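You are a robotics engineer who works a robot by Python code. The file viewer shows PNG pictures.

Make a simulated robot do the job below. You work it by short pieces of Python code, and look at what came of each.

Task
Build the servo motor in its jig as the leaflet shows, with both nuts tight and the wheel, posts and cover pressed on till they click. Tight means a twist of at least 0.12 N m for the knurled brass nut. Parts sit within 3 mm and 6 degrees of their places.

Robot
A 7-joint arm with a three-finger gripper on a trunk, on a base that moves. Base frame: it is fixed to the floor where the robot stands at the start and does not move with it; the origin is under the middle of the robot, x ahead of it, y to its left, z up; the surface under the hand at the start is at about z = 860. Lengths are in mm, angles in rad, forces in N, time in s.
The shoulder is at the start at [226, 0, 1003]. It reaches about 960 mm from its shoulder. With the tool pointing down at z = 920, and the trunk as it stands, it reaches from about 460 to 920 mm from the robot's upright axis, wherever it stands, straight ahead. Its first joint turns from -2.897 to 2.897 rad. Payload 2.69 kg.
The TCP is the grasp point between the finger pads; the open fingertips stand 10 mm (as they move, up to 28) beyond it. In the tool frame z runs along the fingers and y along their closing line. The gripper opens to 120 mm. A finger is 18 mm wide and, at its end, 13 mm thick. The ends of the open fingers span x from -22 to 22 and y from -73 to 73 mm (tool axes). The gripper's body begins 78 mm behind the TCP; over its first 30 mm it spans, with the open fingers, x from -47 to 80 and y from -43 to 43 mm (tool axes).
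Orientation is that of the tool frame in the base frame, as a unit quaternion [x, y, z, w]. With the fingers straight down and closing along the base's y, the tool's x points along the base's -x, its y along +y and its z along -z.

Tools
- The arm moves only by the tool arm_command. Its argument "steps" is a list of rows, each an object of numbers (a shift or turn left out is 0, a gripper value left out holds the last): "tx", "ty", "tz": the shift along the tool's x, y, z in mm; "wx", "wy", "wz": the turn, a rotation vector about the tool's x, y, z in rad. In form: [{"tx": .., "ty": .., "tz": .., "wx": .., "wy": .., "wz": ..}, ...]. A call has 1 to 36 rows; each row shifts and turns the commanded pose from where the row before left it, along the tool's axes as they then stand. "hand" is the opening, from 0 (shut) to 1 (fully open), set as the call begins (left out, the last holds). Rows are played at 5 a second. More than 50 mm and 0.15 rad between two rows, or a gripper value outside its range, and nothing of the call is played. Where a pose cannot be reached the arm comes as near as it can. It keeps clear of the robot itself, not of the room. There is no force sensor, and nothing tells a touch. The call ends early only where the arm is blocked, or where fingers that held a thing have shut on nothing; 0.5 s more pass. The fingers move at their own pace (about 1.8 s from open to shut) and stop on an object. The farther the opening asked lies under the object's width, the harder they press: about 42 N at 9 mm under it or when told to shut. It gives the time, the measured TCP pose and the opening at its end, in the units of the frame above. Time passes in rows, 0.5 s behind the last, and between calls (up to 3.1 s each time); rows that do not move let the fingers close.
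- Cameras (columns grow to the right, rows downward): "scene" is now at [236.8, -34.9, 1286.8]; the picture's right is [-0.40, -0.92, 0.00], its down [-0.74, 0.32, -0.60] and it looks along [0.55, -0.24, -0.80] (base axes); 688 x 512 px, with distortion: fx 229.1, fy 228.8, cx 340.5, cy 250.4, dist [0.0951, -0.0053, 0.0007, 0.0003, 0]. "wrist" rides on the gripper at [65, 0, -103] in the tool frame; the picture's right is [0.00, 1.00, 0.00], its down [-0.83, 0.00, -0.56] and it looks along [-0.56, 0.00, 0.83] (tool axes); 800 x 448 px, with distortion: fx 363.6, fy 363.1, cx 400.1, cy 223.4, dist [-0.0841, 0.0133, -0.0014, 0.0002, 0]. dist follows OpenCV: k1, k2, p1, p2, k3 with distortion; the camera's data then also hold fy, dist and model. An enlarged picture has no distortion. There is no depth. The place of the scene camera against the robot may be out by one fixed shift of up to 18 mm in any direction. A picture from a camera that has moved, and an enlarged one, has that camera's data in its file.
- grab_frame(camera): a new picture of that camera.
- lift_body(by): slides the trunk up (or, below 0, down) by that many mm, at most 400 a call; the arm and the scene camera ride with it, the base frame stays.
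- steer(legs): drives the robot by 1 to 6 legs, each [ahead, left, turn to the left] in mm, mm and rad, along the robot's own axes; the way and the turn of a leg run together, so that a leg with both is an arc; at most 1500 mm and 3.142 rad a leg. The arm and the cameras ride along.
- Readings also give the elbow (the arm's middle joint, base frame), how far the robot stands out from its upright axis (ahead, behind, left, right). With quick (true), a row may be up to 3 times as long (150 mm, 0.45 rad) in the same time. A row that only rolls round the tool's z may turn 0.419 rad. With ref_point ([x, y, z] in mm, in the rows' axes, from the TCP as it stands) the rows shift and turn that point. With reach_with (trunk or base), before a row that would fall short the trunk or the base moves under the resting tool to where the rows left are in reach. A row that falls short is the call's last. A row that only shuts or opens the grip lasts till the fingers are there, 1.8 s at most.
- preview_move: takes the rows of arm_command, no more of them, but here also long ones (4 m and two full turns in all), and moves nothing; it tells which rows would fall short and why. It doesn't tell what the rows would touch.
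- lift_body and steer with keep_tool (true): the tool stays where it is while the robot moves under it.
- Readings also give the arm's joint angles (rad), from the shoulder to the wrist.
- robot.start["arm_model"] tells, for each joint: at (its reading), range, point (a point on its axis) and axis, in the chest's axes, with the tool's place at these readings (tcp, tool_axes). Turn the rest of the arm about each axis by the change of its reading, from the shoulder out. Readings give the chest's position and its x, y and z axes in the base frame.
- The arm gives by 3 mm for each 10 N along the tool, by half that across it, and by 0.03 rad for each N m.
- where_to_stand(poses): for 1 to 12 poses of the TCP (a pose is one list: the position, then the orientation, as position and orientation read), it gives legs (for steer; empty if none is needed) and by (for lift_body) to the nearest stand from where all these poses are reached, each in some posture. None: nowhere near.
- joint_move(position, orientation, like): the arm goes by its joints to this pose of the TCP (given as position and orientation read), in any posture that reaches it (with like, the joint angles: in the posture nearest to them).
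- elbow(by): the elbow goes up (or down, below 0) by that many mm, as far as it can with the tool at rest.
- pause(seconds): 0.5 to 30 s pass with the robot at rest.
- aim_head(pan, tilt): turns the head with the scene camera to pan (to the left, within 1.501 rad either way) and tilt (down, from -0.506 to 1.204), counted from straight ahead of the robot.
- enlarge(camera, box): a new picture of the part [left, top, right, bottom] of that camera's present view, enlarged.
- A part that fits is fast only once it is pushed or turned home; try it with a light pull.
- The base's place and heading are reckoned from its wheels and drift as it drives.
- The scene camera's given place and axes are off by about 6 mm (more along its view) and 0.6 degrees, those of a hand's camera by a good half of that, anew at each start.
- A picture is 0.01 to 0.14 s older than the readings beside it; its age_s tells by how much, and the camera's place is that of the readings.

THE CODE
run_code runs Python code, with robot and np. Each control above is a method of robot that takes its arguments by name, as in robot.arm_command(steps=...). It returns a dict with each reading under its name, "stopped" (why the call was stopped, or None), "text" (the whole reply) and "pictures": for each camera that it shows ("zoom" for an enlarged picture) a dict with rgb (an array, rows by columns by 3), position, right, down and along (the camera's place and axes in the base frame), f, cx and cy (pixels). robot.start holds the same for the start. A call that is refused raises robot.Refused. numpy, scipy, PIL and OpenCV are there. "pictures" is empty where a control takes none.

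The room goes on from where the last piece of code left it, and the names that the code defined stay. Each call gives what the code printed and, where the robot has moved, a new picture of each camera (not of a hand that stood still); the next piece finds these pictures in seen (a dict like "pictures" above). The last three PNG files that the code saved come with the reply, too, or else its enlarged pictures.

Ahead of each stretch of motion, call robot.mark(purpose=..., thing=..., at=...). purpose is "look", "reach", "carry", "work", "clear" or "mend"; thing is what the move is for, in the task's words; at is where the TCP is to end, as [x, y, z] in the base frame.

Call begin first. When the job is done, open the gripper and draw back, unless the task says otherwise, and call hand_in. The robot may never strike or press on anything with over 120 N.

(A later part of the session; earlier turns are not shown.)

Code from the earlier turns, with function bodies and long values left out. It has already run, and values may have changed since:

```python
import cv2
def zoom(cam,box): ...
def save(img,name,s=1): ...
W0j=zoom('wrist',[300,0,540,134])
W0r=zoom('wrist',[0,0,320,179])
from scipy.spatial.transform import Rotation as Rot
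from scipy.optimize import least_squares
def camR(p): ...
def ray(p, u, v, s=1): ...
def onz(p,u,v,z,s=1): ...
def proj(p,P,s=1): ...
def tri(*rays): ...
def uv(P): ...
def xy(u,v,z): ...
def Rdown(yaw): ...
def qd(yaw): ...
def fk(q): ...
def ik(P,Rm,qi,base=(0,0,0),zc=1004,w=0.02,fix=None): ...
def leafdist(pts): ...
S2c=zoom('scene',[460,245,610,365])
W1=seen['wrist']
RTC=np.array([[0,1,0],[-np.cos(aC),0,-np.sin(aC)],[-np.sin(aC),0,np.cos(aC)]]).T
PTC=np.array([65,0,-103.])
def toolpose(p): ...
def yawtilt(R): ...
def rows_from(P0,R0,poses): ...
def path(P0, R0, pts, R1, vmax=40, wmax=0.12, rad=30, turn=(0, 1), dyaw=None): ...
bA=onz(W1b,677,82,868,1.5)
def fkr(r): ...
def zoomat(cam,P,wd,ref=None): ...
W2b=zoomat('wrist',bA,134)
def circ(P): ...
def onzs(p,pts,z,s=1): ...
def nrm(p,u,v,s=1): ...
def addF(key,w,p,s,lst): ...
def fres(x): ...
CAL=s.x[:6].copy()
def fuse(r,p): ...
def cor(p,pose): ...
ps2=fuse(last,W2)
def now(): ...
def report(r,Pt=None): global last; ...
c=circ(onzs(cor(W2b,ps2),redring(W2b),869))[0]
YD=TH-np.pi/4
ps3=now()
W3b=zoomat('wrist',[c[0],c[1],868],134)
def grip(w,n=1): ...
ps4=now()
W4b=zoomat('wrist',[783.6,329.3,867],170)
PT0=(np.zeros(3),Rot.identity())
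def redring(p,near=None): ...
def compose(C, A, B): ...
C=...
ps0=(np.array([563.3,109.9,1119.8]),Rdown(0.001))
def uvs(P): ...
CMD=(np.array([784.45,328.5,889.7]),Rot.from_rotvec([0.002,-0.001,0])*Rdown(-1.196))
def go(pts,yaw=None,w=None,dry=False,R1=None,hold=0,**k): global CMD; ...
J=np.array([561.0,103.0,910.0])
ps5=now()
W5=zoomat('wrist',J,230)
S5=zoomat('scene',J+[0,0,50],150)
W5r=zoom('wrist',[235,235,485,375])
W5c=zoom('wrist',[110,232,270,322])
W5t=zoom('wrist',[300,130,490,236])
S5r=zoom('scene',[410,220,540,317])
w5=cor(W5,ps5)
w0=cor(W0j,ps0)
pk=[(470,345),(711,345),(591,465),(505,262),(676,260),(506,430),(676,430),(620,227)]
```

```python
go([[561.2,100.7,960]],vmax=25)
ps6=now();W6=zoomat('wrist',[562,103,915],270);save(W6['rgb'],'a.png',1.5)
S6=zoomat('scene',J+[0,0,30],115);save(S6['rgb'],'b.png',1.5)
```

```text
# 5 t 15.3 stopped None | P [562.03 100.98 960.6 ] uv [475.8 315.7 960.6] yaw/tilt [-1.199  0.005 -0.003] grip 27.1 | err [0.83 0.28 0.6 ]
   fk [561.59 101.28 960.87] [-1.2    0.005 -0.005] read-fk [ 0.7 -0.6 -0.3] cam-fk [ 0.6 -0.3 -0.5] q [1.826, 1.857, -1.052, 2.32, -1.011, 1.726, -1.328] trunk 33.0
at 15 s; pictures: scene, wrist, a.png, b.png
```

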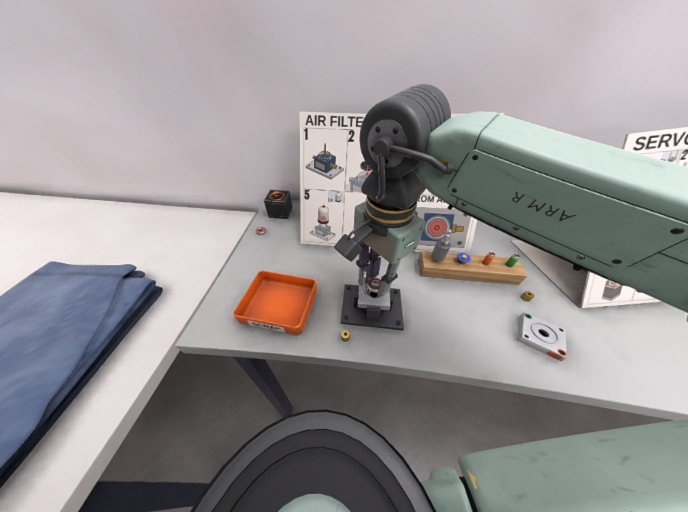

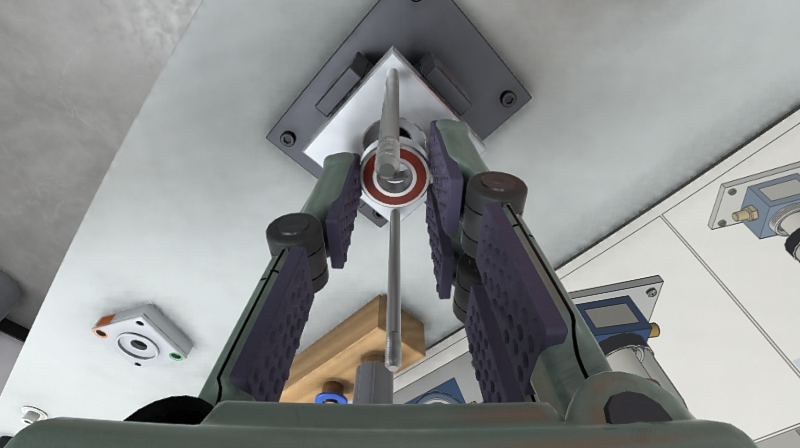

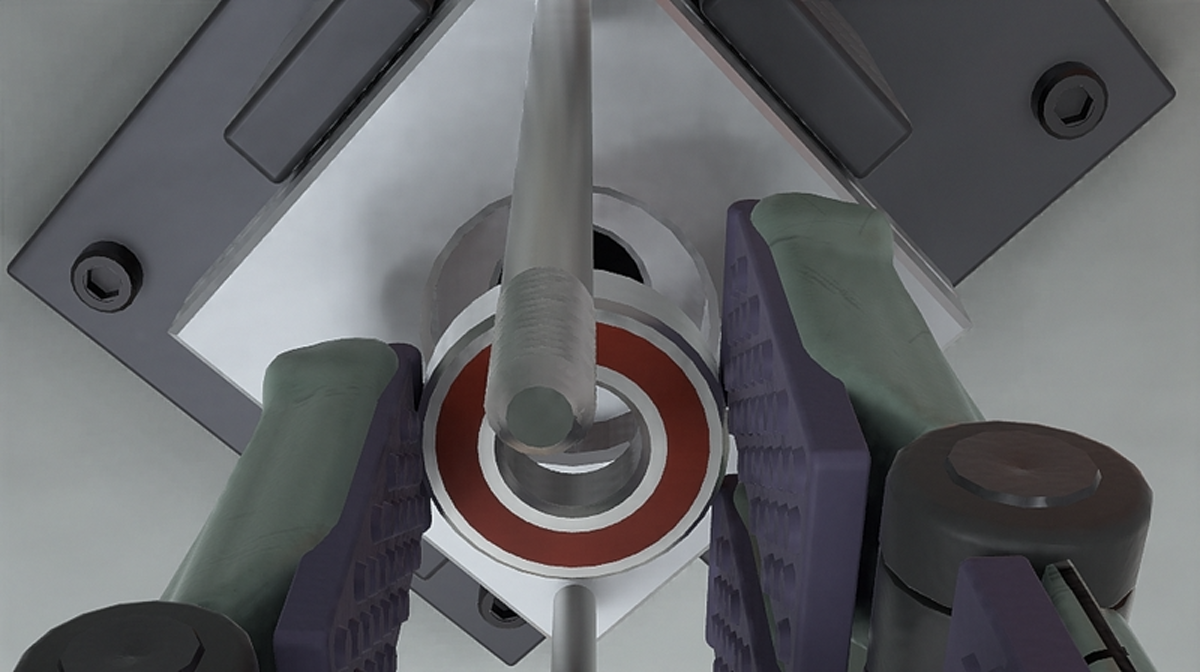

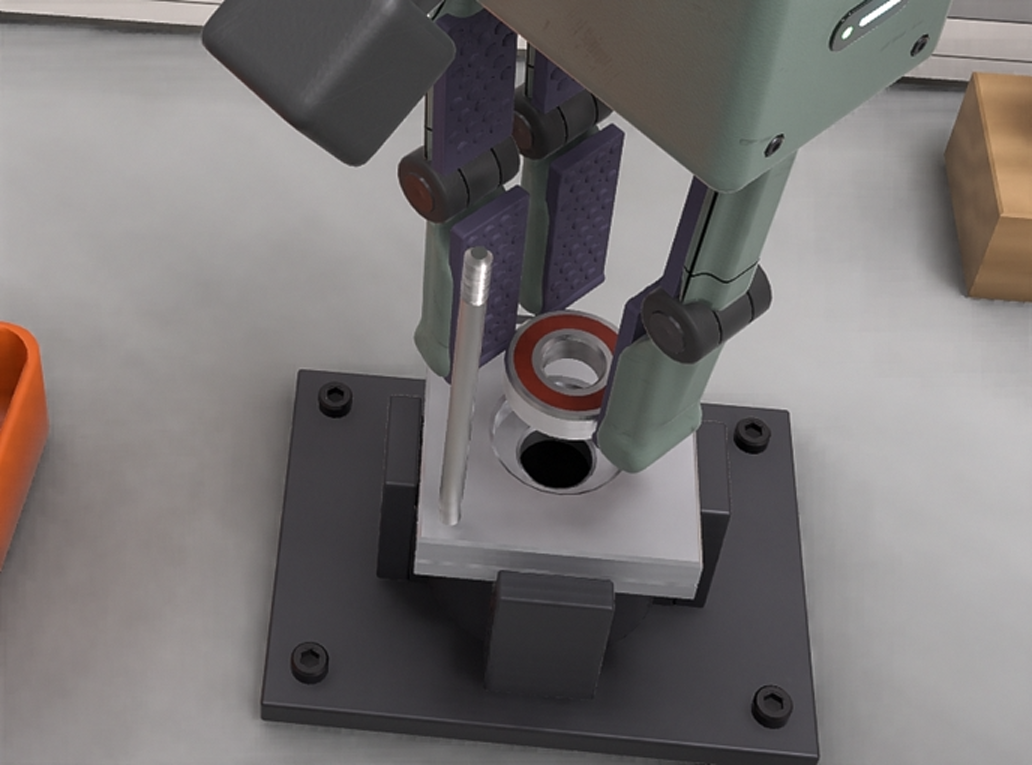

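```python
W6r=zoom('wrist',[290,280,500,398]);save(W6r['rgb'],'a.png',1)
W6c=zoom('wrist',[60,290,220,380]);save(W6c['rgb'],'b.png',1)
save(S5r['rgb'],'c.png',1.5)
W6n=zoom('wrist',[325,30,465,108])
```

```text
at 15 s; pictures: a.png, b.png, c.png
```

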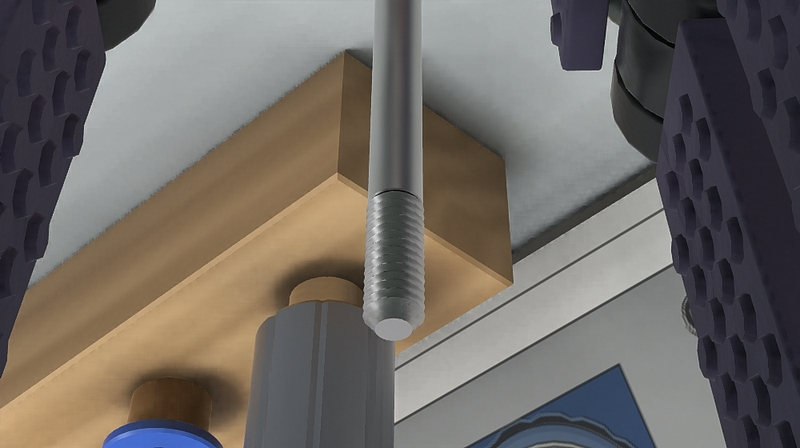

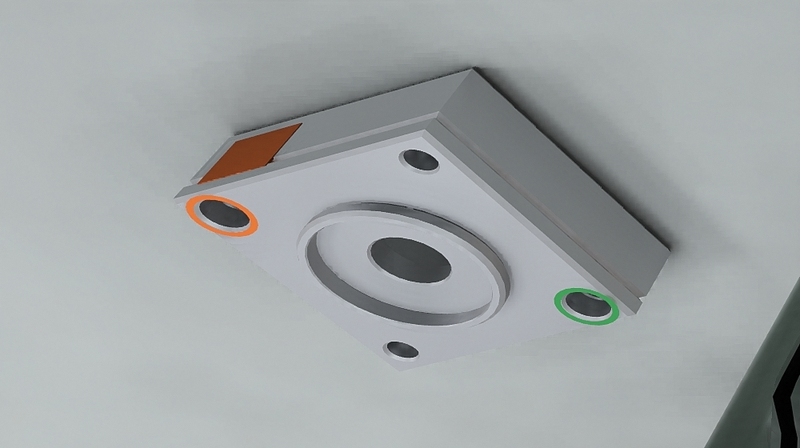

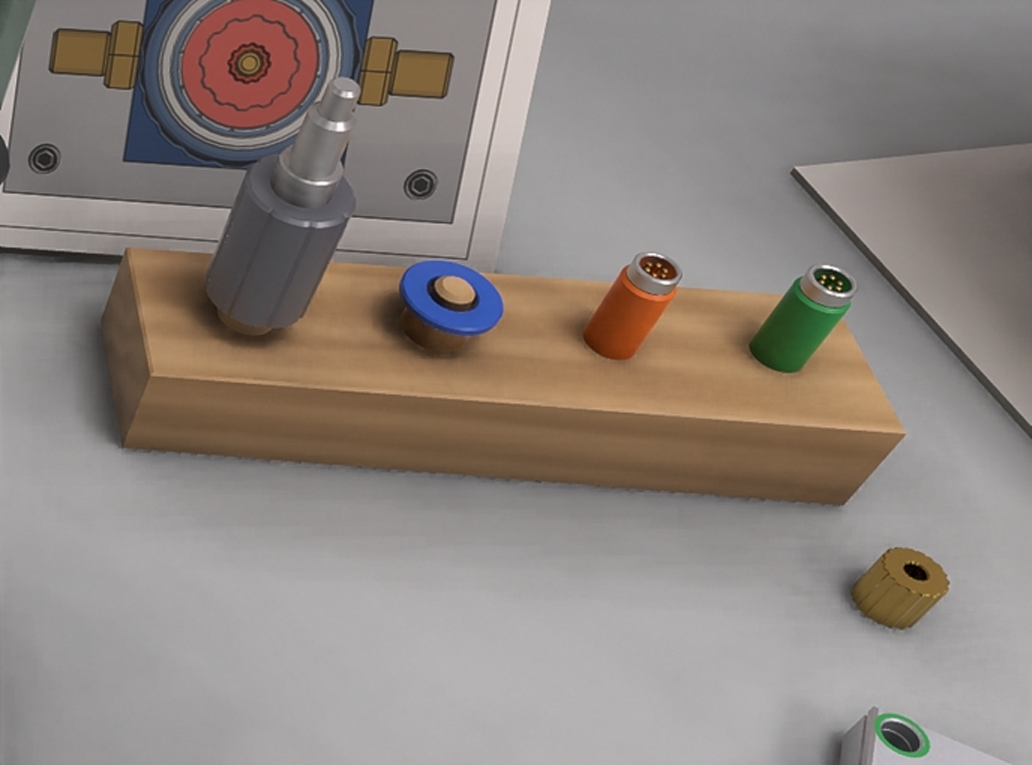

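```python
VW={'0':ps0,'2':ps2,'3':ps3,'4':ps4,'5':ps5,'6':ps6}   # wrist stops: tool pose priors
VSIG={'0':(4,4,0.6,0.002,0.002,0.006)}
VS={'S':S6}  # scene stands
OBS=[]
def ob(view,p,s,sig=1.5,**k):
    for n,(u,v) in k.items(): OBS.append((view,n,nrm(p,u,v,s),sig/s/p['f']))
ob('0',W0j,1.5,rN=(679,449),rF=(221,635),fNL=(683,303),fNR=(359,150),fFR=(245,486),fFL=(542,613),bNR=(273,31),bNL=(777,279),bFR=(157,417),bFL=(618,614))
ob('0',W0r,1.5,rotor=(657,633),peg=(595,451),orange=(351,390),green=(136,312),kNL=(948,465),kFL=(921,613),kNR=(122,147))
ob('5',W5,1.5,rN=(573,254),fNR=(270,350),fFL=(915,345),bNR=(190,338),bFL=(1015,181))
ob('5',W5t,1,rF=(394,399))
ob('5',W5r,1.5,rotor=(671,627),peg=(522,436),orange=(375,593),kNL=(707,105),kFL=(882,235))
ob('5',W5c,1,cO=(222,203),cG=(526,294),cN=(397,149),cF=(361,338))
ob('6',W6,1.5,rN=(540,416),fNR=(170,335),fFL=(972,326),bNR=(103,282),bFL=(1073,105))
ob('6',W6r,1,rF=(394,329),kNL=(338,175),kFL=(513,284))
ob('6',W6c,1,cO=(222,216),cG=(587,306),cN=(419,161),cF=(401,350))
ob('S',S5,1.5,rN=(480,328),fNL=(432,543),fNR=(650,562),fFL=(444,378),fFR=(642,393))
ob('S',S6,1.5,rN=(479,254),bNL=(310,658),bNR=(773,702),bFL=(335,394),bFR=(753,430))
ob('S',S5r,1.5,rotor=(345,88),peg=(455,288),orange=(658,269),green=(831,281),kNL=(152,374),kFL=(129,249),kNR=(904,434),cG=(902,735))
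ob('S',S2c,1.5,cO=(675,660),cG=(496,447),cN=(482,573),cF=(677,525))
# bearing on the table (red ring centre)
def cen(p,pose,z):
    q=cor(p,pose);c=circ(onzs(q,redring(p),z))[0];return tuple(proj(q,[c[0],c[1],z])[0])
ob('2',W2b,1,1.0,bA=cen(W2b,ps2,866));ob('3',W3b,1,1.0,bA=cen(W3b,ps3,866))
# held bearing (tool-attached landmark)
ob('5',W5t,1,1.0,**{'@hb':cen(W5t,PT0,24)})
ob(('S','5'),S5,1.5,2.5,**{'@hb':(570,205)});ob(('S','6'),S6,1.5,2.5,**{'@hb':(572,362)})
EXTRA=[lambda L:[(L['rN'][2]-L['rF'][2])/0.1,(L['fNL'][2]-L['fFR'][2])/0.1,(L['fNR'][2]-L['fFL'][2])/0.1,(L['fNL'][2]-L['fFL'][2])/0.1,(L['bNL'][2]-L['bFR'][2])/0.1,(L['bNR'][2]-L['bFL'][2])/0.1,(L['bNL'][2]-L['bFL'][2])/0.1,(L['cO'][2]-L['cG'][2])/0.1,(L['cN'][2]-L['cF'][2])/0.1,(L['orange'][2]-L['green'][2])/0.2,(L['kNL'][2]-L['kNR'][2])/0.3,(L['@hb'][2]-24)/1.0]]
def Dp(pose,x): return pose[0]+x[:3],Rot.from_rotvec(x[3:6])*pose[1]
LM={}
def bundle(verbose=True):
    global CAL,VE,SE,LM,FX
    names=sorted({o[1] for o in OBS});vw=list(VW);vs=list(VS)
    def cams(x):
        cal=x[:6];Rc=RTC@Rot.from_rotvec(cal[3:]).as_matrix();C={};Tp={}
        for i,k in enumerate(vw):
            P,R=Dp(VW[k],x[12+6*i:18+6*i]);Rm=R.as_matrix();Tp[k]=(P,Rm);C[k]=(P+Rm@(PTC+cal[:3]),Rm@Rc)
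        for i,k in enumerate(vs):
            j=12+6*(len(vw)+i);P,R=Dp((VS[k]['position'],Rot.from_matrix(camR(VS[k]))),x[j:j+6]);C[k]=(P,R.as_matrix())
        return C,Tp
    n0=12+6*(len(vw)+len(vs));x0=np.r_[CAL,27.9,46.6,8.8,13,0.2,1.6,np.zeros(n0-12)]
    C,_=cams(x0)
    for n in names:
        if n in LM: P=LM[n]
        elif n[0]=='@': P=np.array([0,0,20.])
        else:
            rs=[(C[o[0]][0],C[o[0]][1]@np.r_[o[2],1]/np.linalg.norm(np.r_[o[2],1])) for o in OBS if o[1]==n];P=tri(*rs)[0]
        x0=np.r_[x0,P]
    def f(x):
        C,Tp=cams(x);L={n:x[n0+3*i:n0+3*i+3] for i,n in enumerate(names)};e=[]
        for v,n,m,sg in OBS:
            cv_,tv=(v if isinstance(v,tuple) else (v,v));P=L[n]
            if n[0]=='@': P=Tp[tv][0]+Tp[tv][1]@P
            c=C[cv_][1].T@(P-C[cv_][0]);e+=list((c[:2]/c[2]-m)/sg)
        for i,k in enumerate(vw): e+=list(x[12+6*i:18+6*i]/np.array(VSIG.get(k,(.5,.5,.5,.0015,.0015,.002))))
        for i,k in enumerate(vs): j=12+6*(len(vw)+i);e+=list(x[j:j+6]/np.array([8,8,8,.012,.012,.012]))
        for g in EXTRA: e+=list(g(L))
        return np.r_[e,fres(x[:12])/1.5]
    s=least_squares(f,x0,x_scale='jac',loss='soft_l1',f_scale=2);x=s.x
    sd=np.sqrt(np.diag(np.linalg.pinv(s.jac.T@s.jac)))
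    CAL=x[:6].copy();FX=x[6:12];C,Tp=cams(x);VE={k:(Tp[k][0],Rot.from_matrix(Tp[k][1])) for k in vw};SE={k:C[k] for k in vs}
    LM={n:x[n0+3*i:n0+3*i+3] for i,n in enumerate(names)}
    print('cal',CAL[:3],CAL[3:]*1000,FX)
    if verbose:
        for i,k in enumerate(vw+vs): print(' view',k,x[12+6*i:15+6*i].round(2),(x[15+6*i:18+6*i]*1000).round(1))
        for i,n in enumerate(names): print(' ',n,LM[n].round(2),sd[n0+3*i:n0+3*i+3].round(1),end=';')
    print('\nbig',[(o[0],o[1],s.fun[2*i:2*i+2].round(1)) for i,o in enumerate(OBS) if np.abs(s.fun[2*i:2*i+2]).max()>2.2])
def scor(p,k='S'):
    q=dict(p);q['position']=SE[k][0];q['right'],q['down'],q['along']=SE[k][1].T;return q
bundle()
zf=np.mean([LM[k][2] for k in ('fNL','fNR','fFL','fFR')])
print('flange',np.mean([LM[k] for k in ('fNL','fNR','fFL','fFR')],0),'rods mid',(LM['rN']+LM['rF'])/2,np.linalg.norm(LM['rN']-LM['rF']),'pocket',circ(onzs(cor(W5,VE['5']),pk,zf+0.4,1.5)))
print('bearing now',VE['6'][0]+VE['6'][1].apply(LM['@hb']))
```

```text
cal [-0.399  2.331  1.359] [-0.451  0.051 -0.588] [27.777 46.265  8.78  13.048  0.074  1.738]
 view 0 [-1.93 -1.76  0.47] [ 0.9 -0.2 -0.5]
 view 2 [-0.64  0.3  -0.21] [0.3 0.5 0.1]
 view 3 [ 0.64 -0.3   0.21] [-0.1 -0.2  0. ]
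 view 4 [-0.  0.  0.] [ 0. -0.  0.]
 view 5 [-0.37  0.   -0.17] [-0.7 -0.3 -0. ]
 view 6 [ 0.38  0.   -0.09] [0.1 0.7 0.1]
 view S [  3.96   6.35 -14.07] [ 2.3 -4.   3.9]
  @hb [ 1.58  0.25 23.03] [0.5 0.1 0.9];  bA [784.09 329.26 867.86] [0.9 1.3 3.7];  bFL [613.16 134.9  870.61] [0.6 0.6 1.5];  bFR [574.07  43.1  870.61] [0.6 0.8 1.5];  bNL [549.13 162.53 870.61] [0.6 0.6 1.5];  bNR [509.64  70.77 870.61] [0.5 0.7 1.5];  cF [ 420.58 -189.84  874.58] [1.2 2.1 1.6];  cG [ 455.43 -160.33  874.9 ] [1.1 1.9 1.6];  cN [ 425.72 -125.63  874.58] [1.1 1.8 1.6];  cO [ 391.07 -155.29  874.9 ] [1.3 1.9 1.6];  fFL [599.09 118.13 912.83] [0.6 0.6 1.3];  fFR [576.17  65.45 912.83] [0.6 0.7 1.3];  fNL [546.65 140.88 912.83] [0.5 0.6 1.3];  fNR [524.03  87.91 912.85] [0.5 0.6 1.3];  green [ 554.47 -203.75  923.62] [1.  2.3 1.5];  kFL [646.13 -53.2  892.14] [1.  1.5 1.6];  kNL [600.95 -33.92 892.07] [0.7 1.3 1.5];  kNR [ 522.48 -216.81  892.02] [1.1 2.3 1.5];  orange [ 572.36 -162.47  923.59] [0.9 2.  1.5];  peg [ 590.78 -117.57  910.92] [0.9 1.8 1.6];  rF [573.57  73.03 998.56] [0.5 0.7 0.9];  rN [549.65 132.84 998.56] [0.4 0.5 0.9];  rotor [611.53 -70.63 979.24] [0.8 1.4 1.2];
big [('S', 'fFL', array([-0.1, -2.5]))]
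flange [561.487 103.092 912.836] rods mid [561.608 102.932 998.557] 64.41662673745347 pocket (array([561.48 , 102.858,  15.05 ]), np.float64(0.04789436664220936))
bearing now [562.169 102.48  937.472]
at 15 s; pictures: none, as the robot has not moved
```

```python
J=np.array([561.5,102.95,913.2])
go([CMD[0]+[-0.7,0.6,-10],CMD[0]+[-0.7,0.6,-19.0]],vmax=6,rad=4)
ps7=now();W7=zoomat('wrist',[562,103,915],270);save(W7['rgb'],'a.png',1)
S7=zoomat('scene',J+[0,0,30],115);save(S7['rgb'],'b.png',1.5)
```

```text
# 6 t 16.4 stopped None | P [560.7  103.01 943.62] uv [473.8 317.  943.6] yaw/tilt [-1.199  0.005 -0.003] grip 27.1 | err [0.2  1.71 2.62]
   fk [560.05 103.74 943.11] [-1.202  0.005 -0.004] read-fk [ 1.  -0.4  1.2] cam-fk [ 0.9 -1.7  0.3] q [1.827, 1.836, -1.087, 2.356, -1.045, 1.702, -1.312] trunk 33.0
at 16 s; pictures: scene, wrist, a.png, b.png
```

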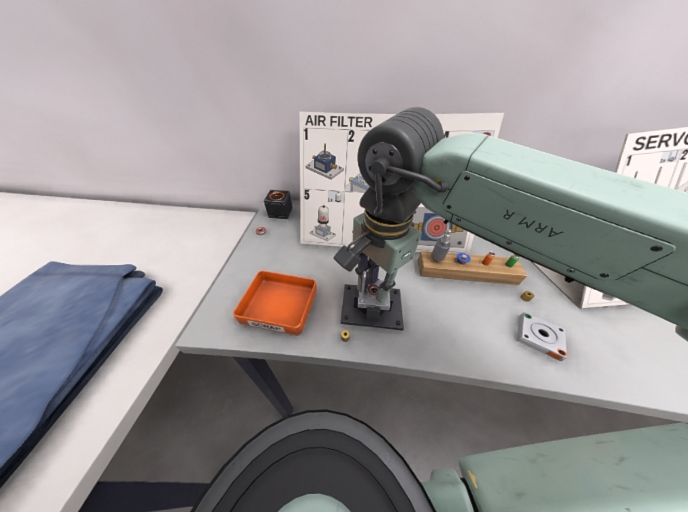

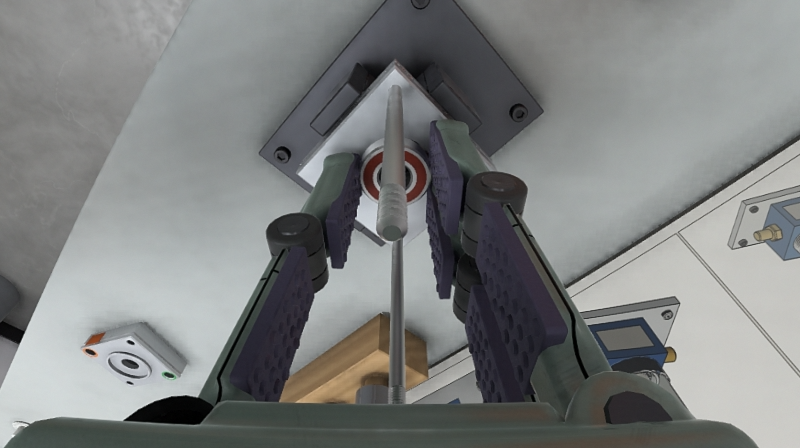

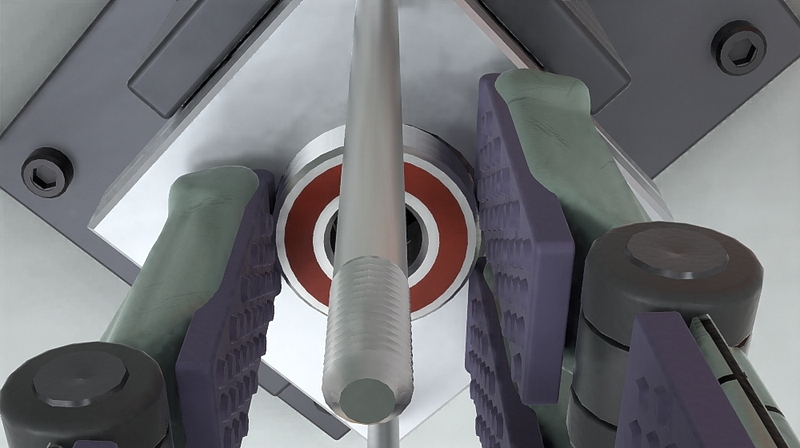

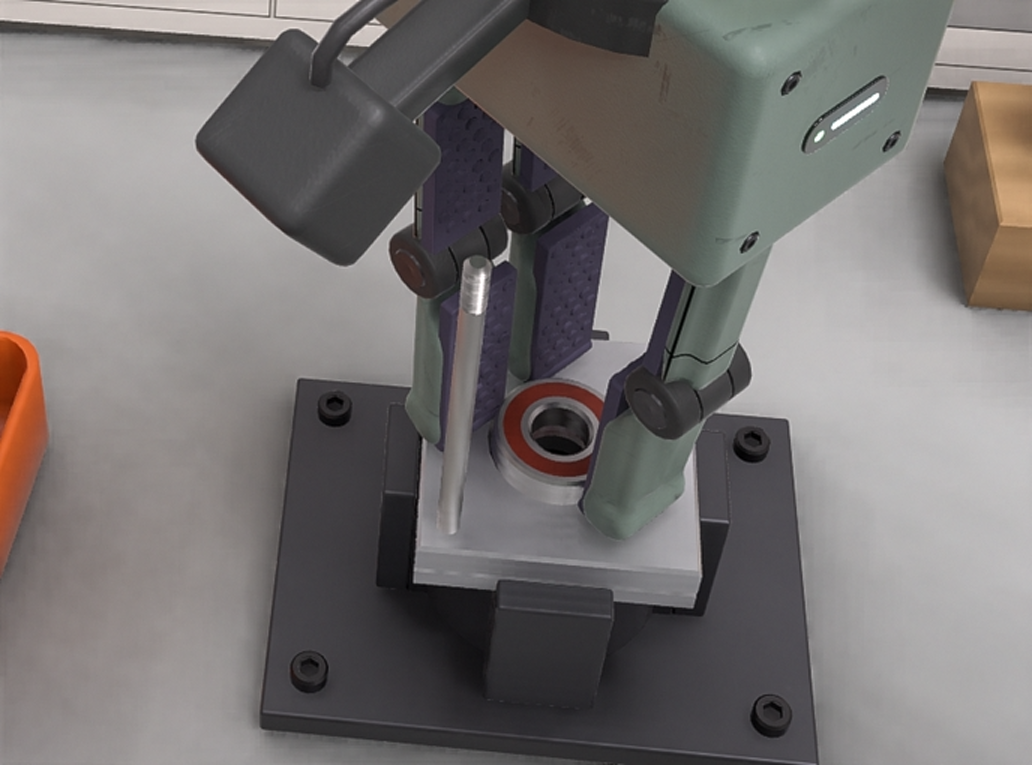

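```python
def pnp(prior,*sets,ps=(1.5,1.5,0.8),rs=0.0015,show=True):
    Rc=RTC@Rot.from_rotvec(CAL[3:]).as_matrix();O=[(n,nrm(p,u,v,s),1.3/s/p['f']) for p,s,d in sets for n,(u,v) in d.items()]
    def f(x):
        P,R=Dp(prior,x);Rm=R.as_matrix();c0=P+Rm@(PTC+CAL[:3]);e=[]
        for n,m,sg in O: c=(Rm@Rc).T@(LM[n]-c0);e+=list((c[:2]/c[2]-m)/sg)
        return np.r_[e,x[:3]/np.array(ps),x[3:]/rs]
    s=least_squares(f,np.zeros(6),x_scale='jac',loss='soft_l1',f_scale=2);P,R=Dp(prior,s.x)
    if show: print('pnp',P.round(2),yawtilt(R).round(4),'res',s.fun[:-6].round(1))
    return P,R
p7=pnp(ps7,(W7,1,dict(bNR=(45,177),bFL=(741,50),rN=(366,400),fNR=(87,231))))
print(p7[0]+p7[1].apply(LM['@hb']))
print(onz(scor(S7),557,430,920.5,1.5),onz(scor(S6),572,362,937.5,1.5))
```

```text
pnp [560.6  102.66 942.97] [-1.2    0.006 -0.003] res [-0.9  0.   0.2  1.  -0.3  0.1  1.5 -1.2]
[560.385 104.152 919.932]
[560.136 104.934 920.5  ] [562.407 102.469 937.5  ]
at 16 s; pictures: none, as the robot has not moved
```

```python
def ring(c,r,n=60,R=None):
    t=np.linspace(0,2*np.pi,n,endpoint=False);d=np.c_[r*np.cos(t),r*np.sin(t),0*t]
    return np.array(c)+(d if R is None else R.apply(d))
def overlay(p,sets,name,s=1.5,crop=None):
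    im=cv2.resize(np.ascontiguousarray(p['rgb']),None,fx=s,fy=s,interpolation=cv2.INTER_CUBIC)
    for pts,col in zip(sets,[(0,255,0),(255,255,0),(0,255,255),(255,0,255),(255,80,80),(80,80,255)]*3):
        for u,v in proj(p,pts,s): cv2.circle(im,(int(round(u*8)),int(round(v*8))),10,col,-1,cv2.LINE_AA,3)
    if crop: im=im[crop[1]:crop[3],crop[0]:crop[2]]
    save(im,name)
hb=p7[0]+p7[1].apply(LM['@hb'])
W7b=zoomat('wrist',[562,103,915],150)
overlay(cor(W7b,p7),[ring(J,15.05),ring(hb-[0,0,7.2],13.7)],'a.png',1.3)
overlay(scor(S7),[ring(J,15.05),ring(hb-[0,0,7.2],13.7)],'b.png',4,(1150,900,1850,1450))
```

```text
at 16 s; pictures: a.png, b.png
```

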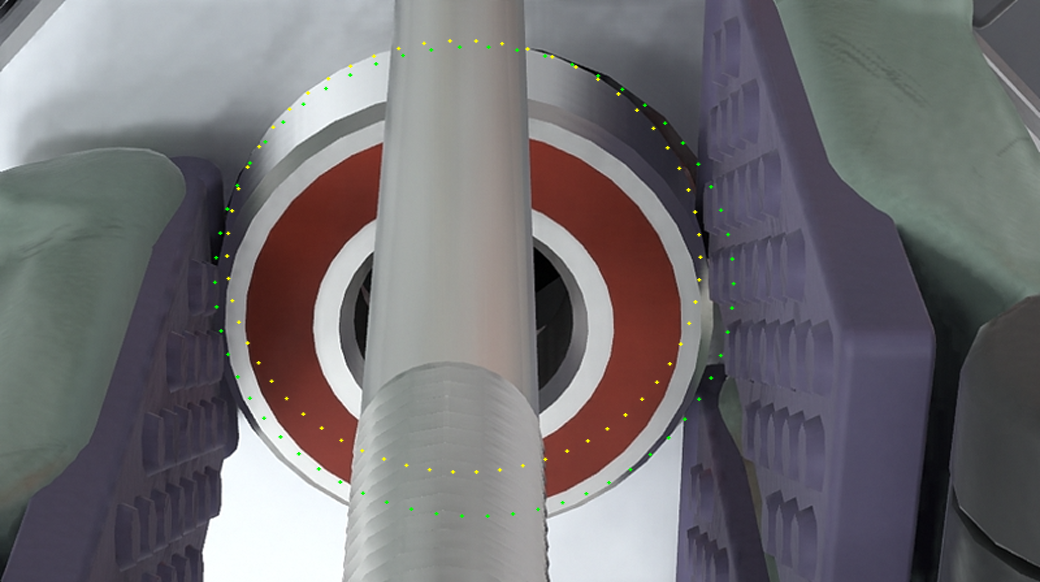

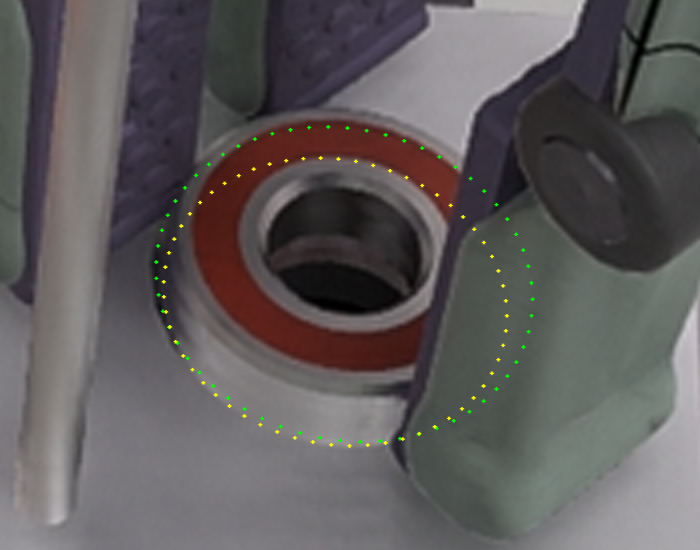

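```python
go([CMD[0]+[1.15,-1.35,0]],vmax=1.2)
ps7=now();W7=zoomat('wrist',[562,103,915],270);save(W7['rgb'],'a.png',1)
S7=zoomat('scene',J+[0,0,30],115);overlay(scor(S7),[ring(J,15.05)],'b.png',4,(1150,900,1850,1450))
```

```text
# 7 t 16.9 stopped None | P [560.85 103.04 942.84] uv [473.9 317.1 942.8] yaw/tilt [-1.2    0.001  0.   ] grip 27.1 | err [-0.8   3.09  1.84]
   fk [560.03 103.75 942.6 ] [-1.202  0.001  0.   ] read-fk [ 1.1 -0.5  1.4] cam-fk [ 1.4 -1.7 -0.7] q [1.826, 1.834, -1.091, 2.353, -1.044, 1.703, -1.314] trunk 33.0
at 17 s; pictures: scene, wrist, a.png, b.png
```

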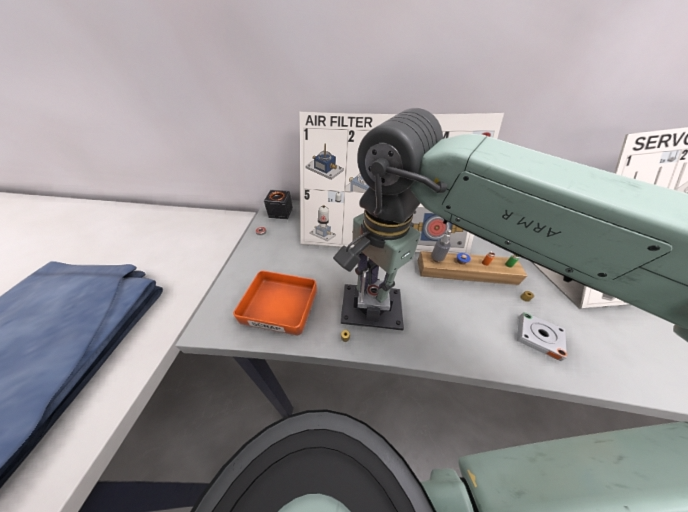

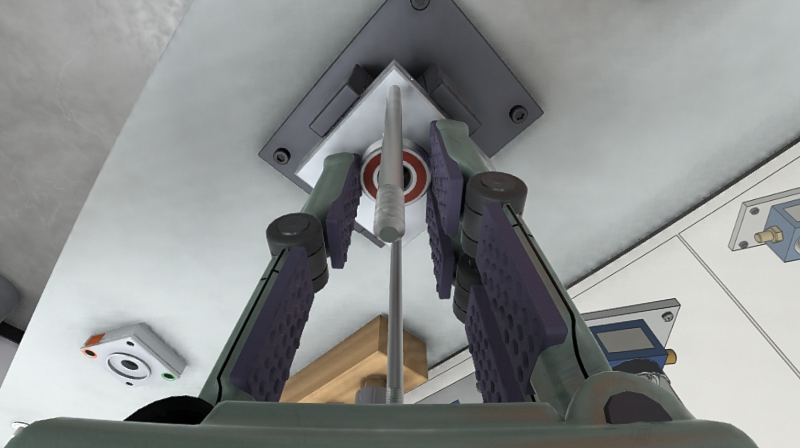

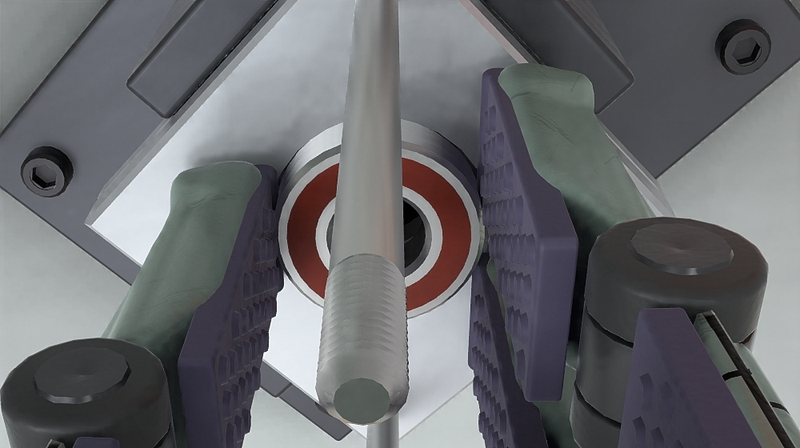

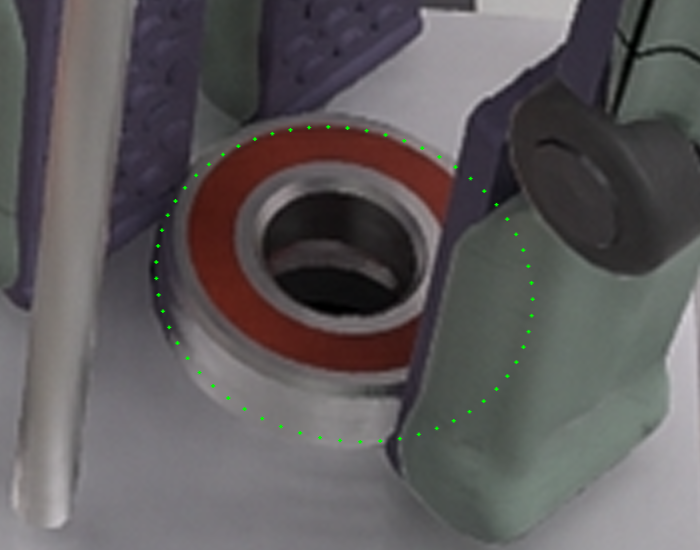

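```python
p7=pnp(ps7,(W7,1,dict(bNR=(44,176),bFL=(746,49),rN=(362,399),fNR=(84,228))))
def redpts(p,near,rad):
    im=cv2.GaussianBlur(cv2.resize(p['rgb'].astype(np.float32),None,fx=2,fy=2,interpolation=cv2.INTER_CUBIC),(0,0),1.0);d=im[...,0]-(im[...,1]+im[...,2])/2
    yy,xx=np.mgrid[:d.shape[0],:d.shape[1]];roi=np.hypot(xx-near[0]*2,yy-near[1]*2)<rad*2
    m=(d>0.4*np.percentile(d[roi],90))&roi
    pts=np.argwhere(m)[:,::-1].astype(np.int32);h=cv2.convexHull(pts)[:,0]
    return (h+0.5)/2-0.5
w7=cor(W7,p7);s7=scor(S7)
a=redpts(W7,proj(w7,hb)[0],100);b=redpts(S7,proj(s7,hb)[0],42)
for z in (917,918,919,920,921): print(z,circ(onzs(w7,a,z)),circ(onzs(s7,b,z)))
b5=redpts(S5,np.array([570,205])/1.5,42);b6=redpts(S6,np.array([572,362])/1.5,44)
for zt in (22,23,24,25):
    h=circ(onzs(cor(W5t,PT0),redring(W5t),zt))[0];print(zt,h,end=' ')
    for k,S_,b_ in (('5',S5,b5),('6',S6,b6)):
        P=VE[k][0]+VE[k][1].apply([h[0],h[1],zt]);print(circ(onzs(scor(S_),b_,P[2]))[0]-[P[0],P[1],0],end=' ')
    print()
W7b=zoomat('wrist',[562,103,915],134);save(W7b['rgb'],'a.png',1.5)
```

```text
pnp [560.87 102.66 942.09] [-1.2    0.002  0.001] res [-0.8 -0.3  0.3  0.3 -0.5 -0.   2.5  0. ]
917 (array([561.157, 102.858,  12.155]), np.float64(0.06884812674191387)) (array([562.506, 103.538,  11.945]), np.float64(0.044302433431015587))
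918 (array([560.985, 103.338,  12.059]), np.float64(0.06818128438326809)) (array([561.898, 103.902,  11.912]), np.float64(0.04419932794252013))
919 (array([560.813, 103.817,  11.963]), np.float64(0.06751509784505494)) (array([561.29 , 104.266,  11.88 ]), np.float64(0.044096140006846696))
920 (array([560.642, 104.297,  11.867]), np.float64(0.06684948126610735)) (array([560.682, 104.629,  11.847]), np.float64(0.04399286884430431))
921 (array([560.47 , 104.776,  11.771]), np.float64(0.0661844785322856)) (array([560.074, 104.993,  11.814]), np.float64(0.04388951311682021))
22 [ 2.089  0.247 11.915] [-3.352  1.553 14.847] [-0.095 -0.252 12.255] 
23 [ 1.583  0.23  12.012] [-2.699  1.55  14.903] [ 0.375 -0.161 12.29 ] 
24 [ 1.078  0.213 12.108] [-2.045  1.546 14.959] [ 0.845 -0.069 12.326] 
25 [ 0.572  0.196 12.204] [-1.392  1.543 15.016] [ 1.315  0.023 12.361]
at 17 s; pictures: a.png
```

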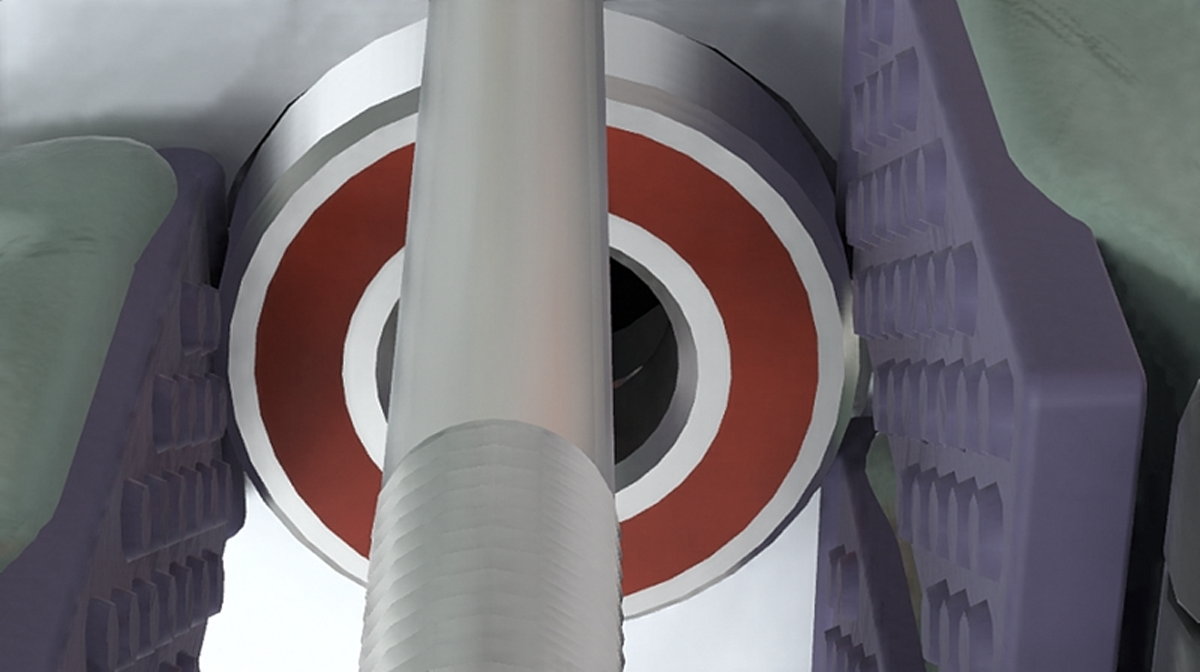

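```python
go([CMD[0]+[0.85,-1.5,0]],vmax=1.2)
ps7=now();W7=zoomat('wrist',[562,103,915],270);save(W7['rgb'],'a.png',1)
S7=zoomat('scene',J+[0,0,30],115);overlay(scor(S7),[ring(J,15.05)],'b.png',4,(1150,900,1850,1450))
s7=scor(S7);b=redpts(S7,proj(s7,hb)[0],42)
for z in (917,918,919,920): print(z,circ(onzs(s7,b,z)))
```

```text
# 8 t 17.6 stopped None | P [561.36 100.61 942.54] uv [475.4 315.1 942.5] yaw/tilt [-1.2  0.   0. ] grip 27.1 | err [-1.14  2.16  1.54]
   fk [561.03 101.69 943.09] [-1.203  0.002 -0.001] read-fk [ 0.1 -1.6 -0.7] cam-fk [ 0.9 -1.7 -0.9] q [1.826, 1.834, -1.093, 2.347, -1.047, 1.705, -1.319] trunk 33.0
917 (array([562.855, 102.343,  11.886]), np.float64(0.06416174737588953))
918 (array([562.246, 102.71 ,  11.854]), np.float64(0.06400930959703821))
919 (array([561.637, 103.077,  11.821]), np.float64(0.06385677120446509))
920 (array([561.028, 103.444,  11.789]), np.float64(0.06370413863444035))
at 18 s; pictures: scene, wrist, a.png, b.png
```

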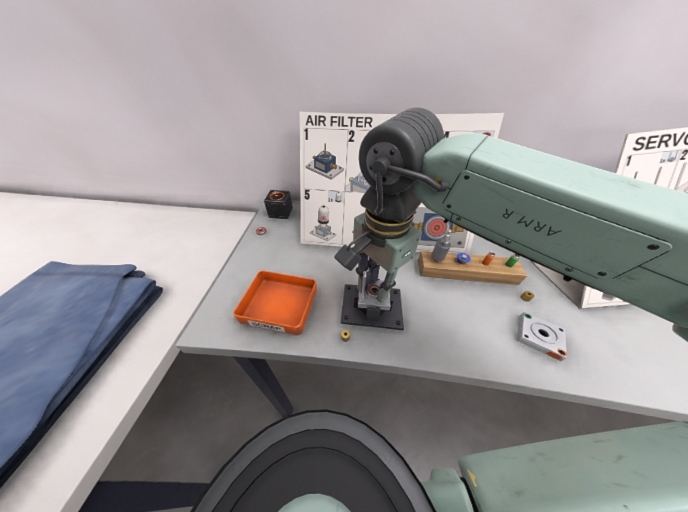

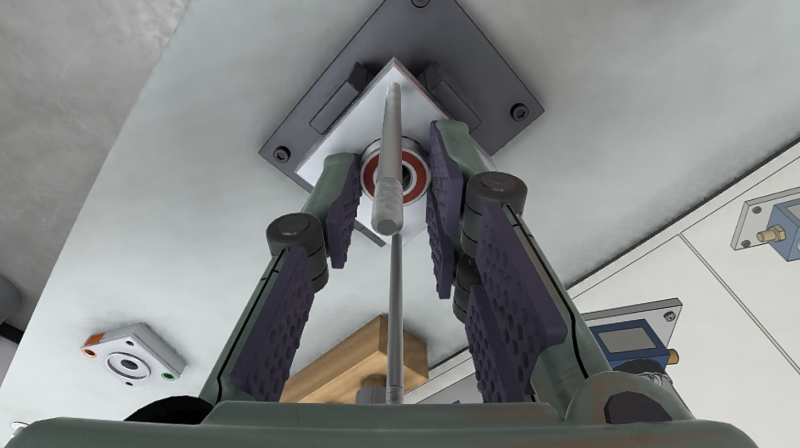

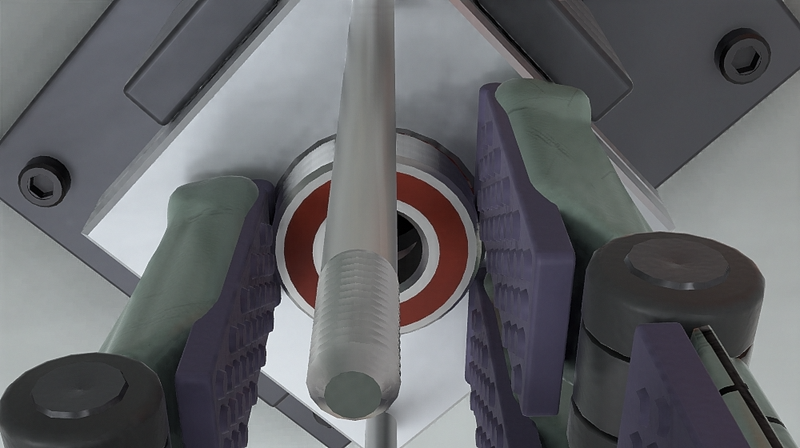

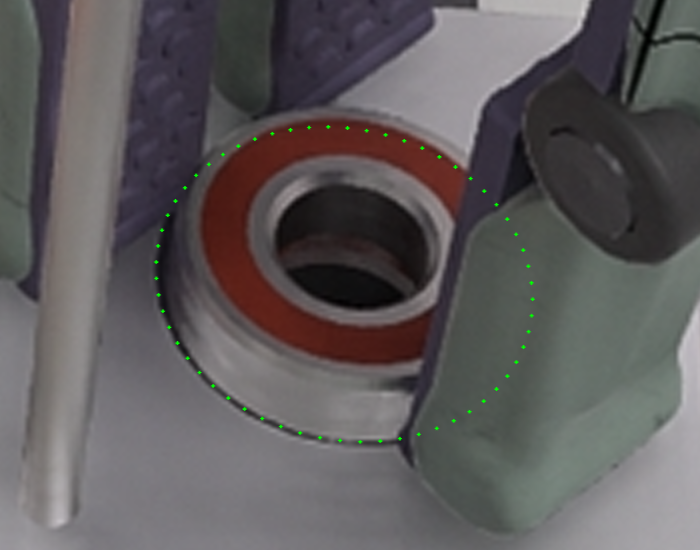

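```python
go([CMD[0]+[0.2,0,-1.6]],vmax=2)
S7=zoomat('scene',J+[0,0,30],115);overlay(scor(S7),[ring(J,15.05)],'a.png',4,(1150,900,1850,1450))
robot.mark(purpose='clear',thing='first bearing',at=[562,101,1050])
grip(36)
S7=zoomat('scene',J+[0,0,30],115);overlay(scor(S7),[ring(J,15.05)],'b.png',4,(1150,900,1850,1450))
W7=zoomat('wrist',[562,103,915],200);save(W7['rgb'],'c.png',1)
s7=scor(S7);b=redpts(S7,proj(s7,J)[0],42)
for z in (911,912,913,914): print(z,circ(onzs(s7,b,z)))
```

```text
# 9 t 18.1 stopped None | P [561.3  100.62 942.47] uv [475.3 315.1 942.5] yaw/tilt [-1.2   -0.     0.001] grip 27.1 | err [-1.4   2.17  3.07]
   fk [560.86 101.69 942.87] [-1.203  0.001  0.   ] read-fk [ 0.2 -1.6 -0.5] cam-fk [ 1.1 -1.6 -0.8] q [1.826, 1.833, -1.094, 2.347, -1.047, 1.705, -1.319] trunk 33.0
# 10 t 18.9 stopped None | P [561.01 100.37 942.14] uv [475.1 314.7 942.1] yaw/tilt [-1.198  0.001  0.004] grip 36.6 | err None
   fk [561.68 100.68 942.03] [-1.201  0.002  0.002] read-fk [-0.9 -1.   0.2] cam-fk [-1.1  0.1  0.2] q [1.826, 1.831, -1.094, 2.347, -1.047, 1.705, -1.321] trunk 33.0
911 (array([562.911, 102.147,  12.297]), np.float64(0.04158178454672523))
912 (array([562.311, 102.509,  12.264]), np.float64(0.04147710991583331))
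913 (array([561.712, 102.87 ,  12.231]), np.float64(0.04137239649357216))
914 (array([561.113, 103.232,  12.198]), np.float64(0.04126764353836432))
at 19 s; pictures: scene, wrist, a.png, b.png, c.png
```

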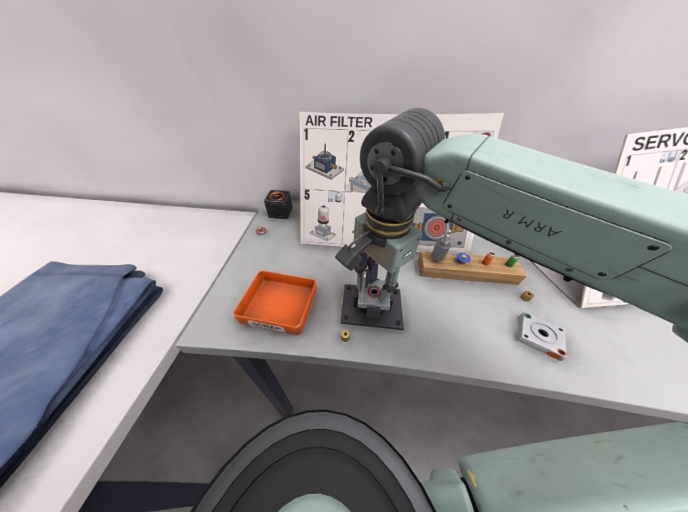

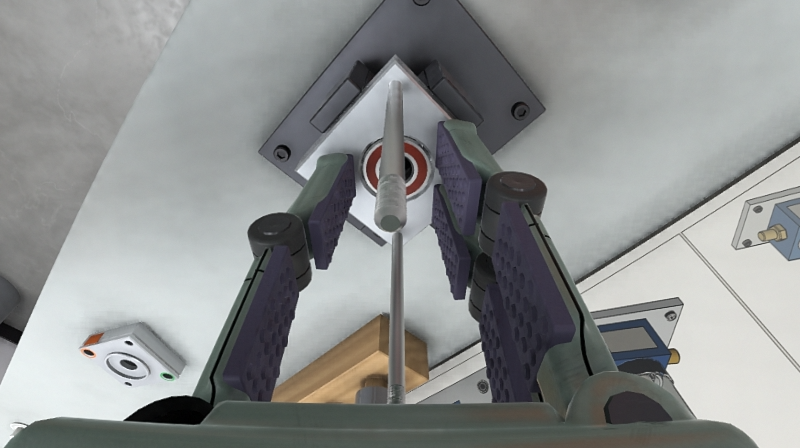

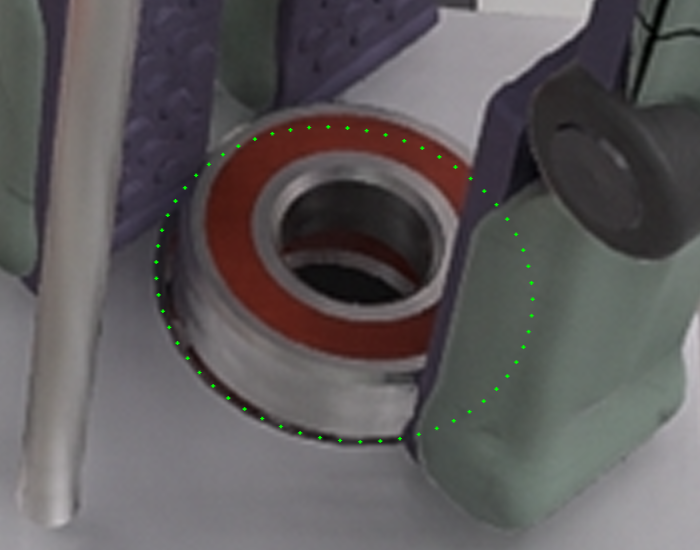

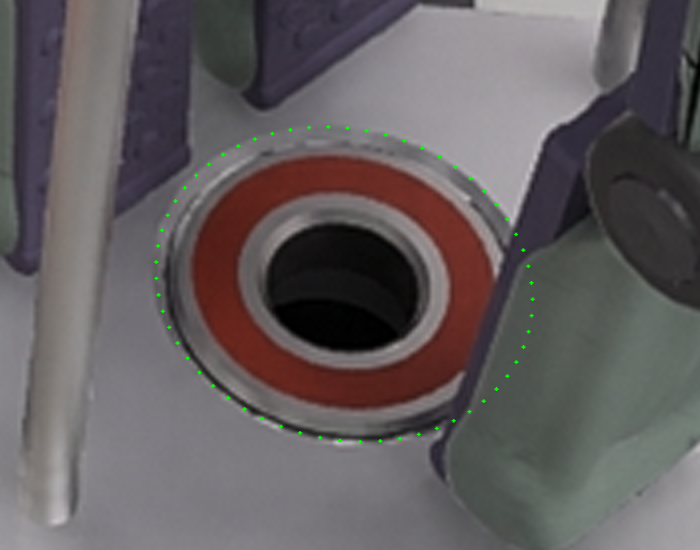

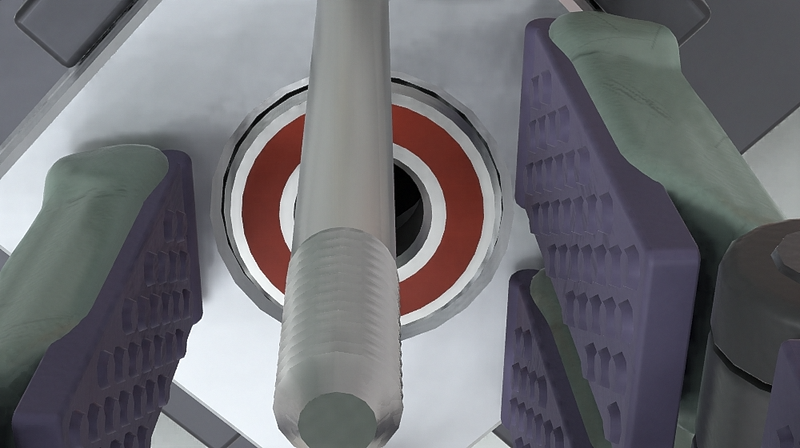

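```python
RO=LM['rotor'].copy()
robot.mark(purpose='reach',thing='rotor',at=[611.5,-70.6,948])
go([[561.8,101,1048],[RO[0],RO[1],1048],[RO[0],RO[1]-1,990]],w=48,rad=22)
ps8=now();W8=zoomat('wrist',RO-[0,0,35],330);overlay(cor(W8,ps8),[[RO-[0,0,k] for k in range(0,90,10)]],'a.png',1.5)
S8=zoomat('scene',RO-[0,0,40],115);overlay(scor(S8),[[RO-[0,0,k] for k in range(0,90,10)]],'b.png',1.5)
```

```text
# 11 t 21.3 stopped None | P [610.26 -70.36 989.14] uv [588.1 177.6 989.1] yaw/tilt [-1.198  0.002  0.003] grip 48.5 | err [-1.26  1.28 -0.86]
   fk [609.86 -70.7  989.11] [-1.198  0.003  0.001] read-fk [ 0.  -0.2 -1.1] cam-fk [1.2 1.2 1.2] q [1.824, 1.904, -1.236, 1.826, -1.154, 1.787, -1.84] trunk 33.0
at 21 s; pictures: scene, wrist, a.png, b.png
```

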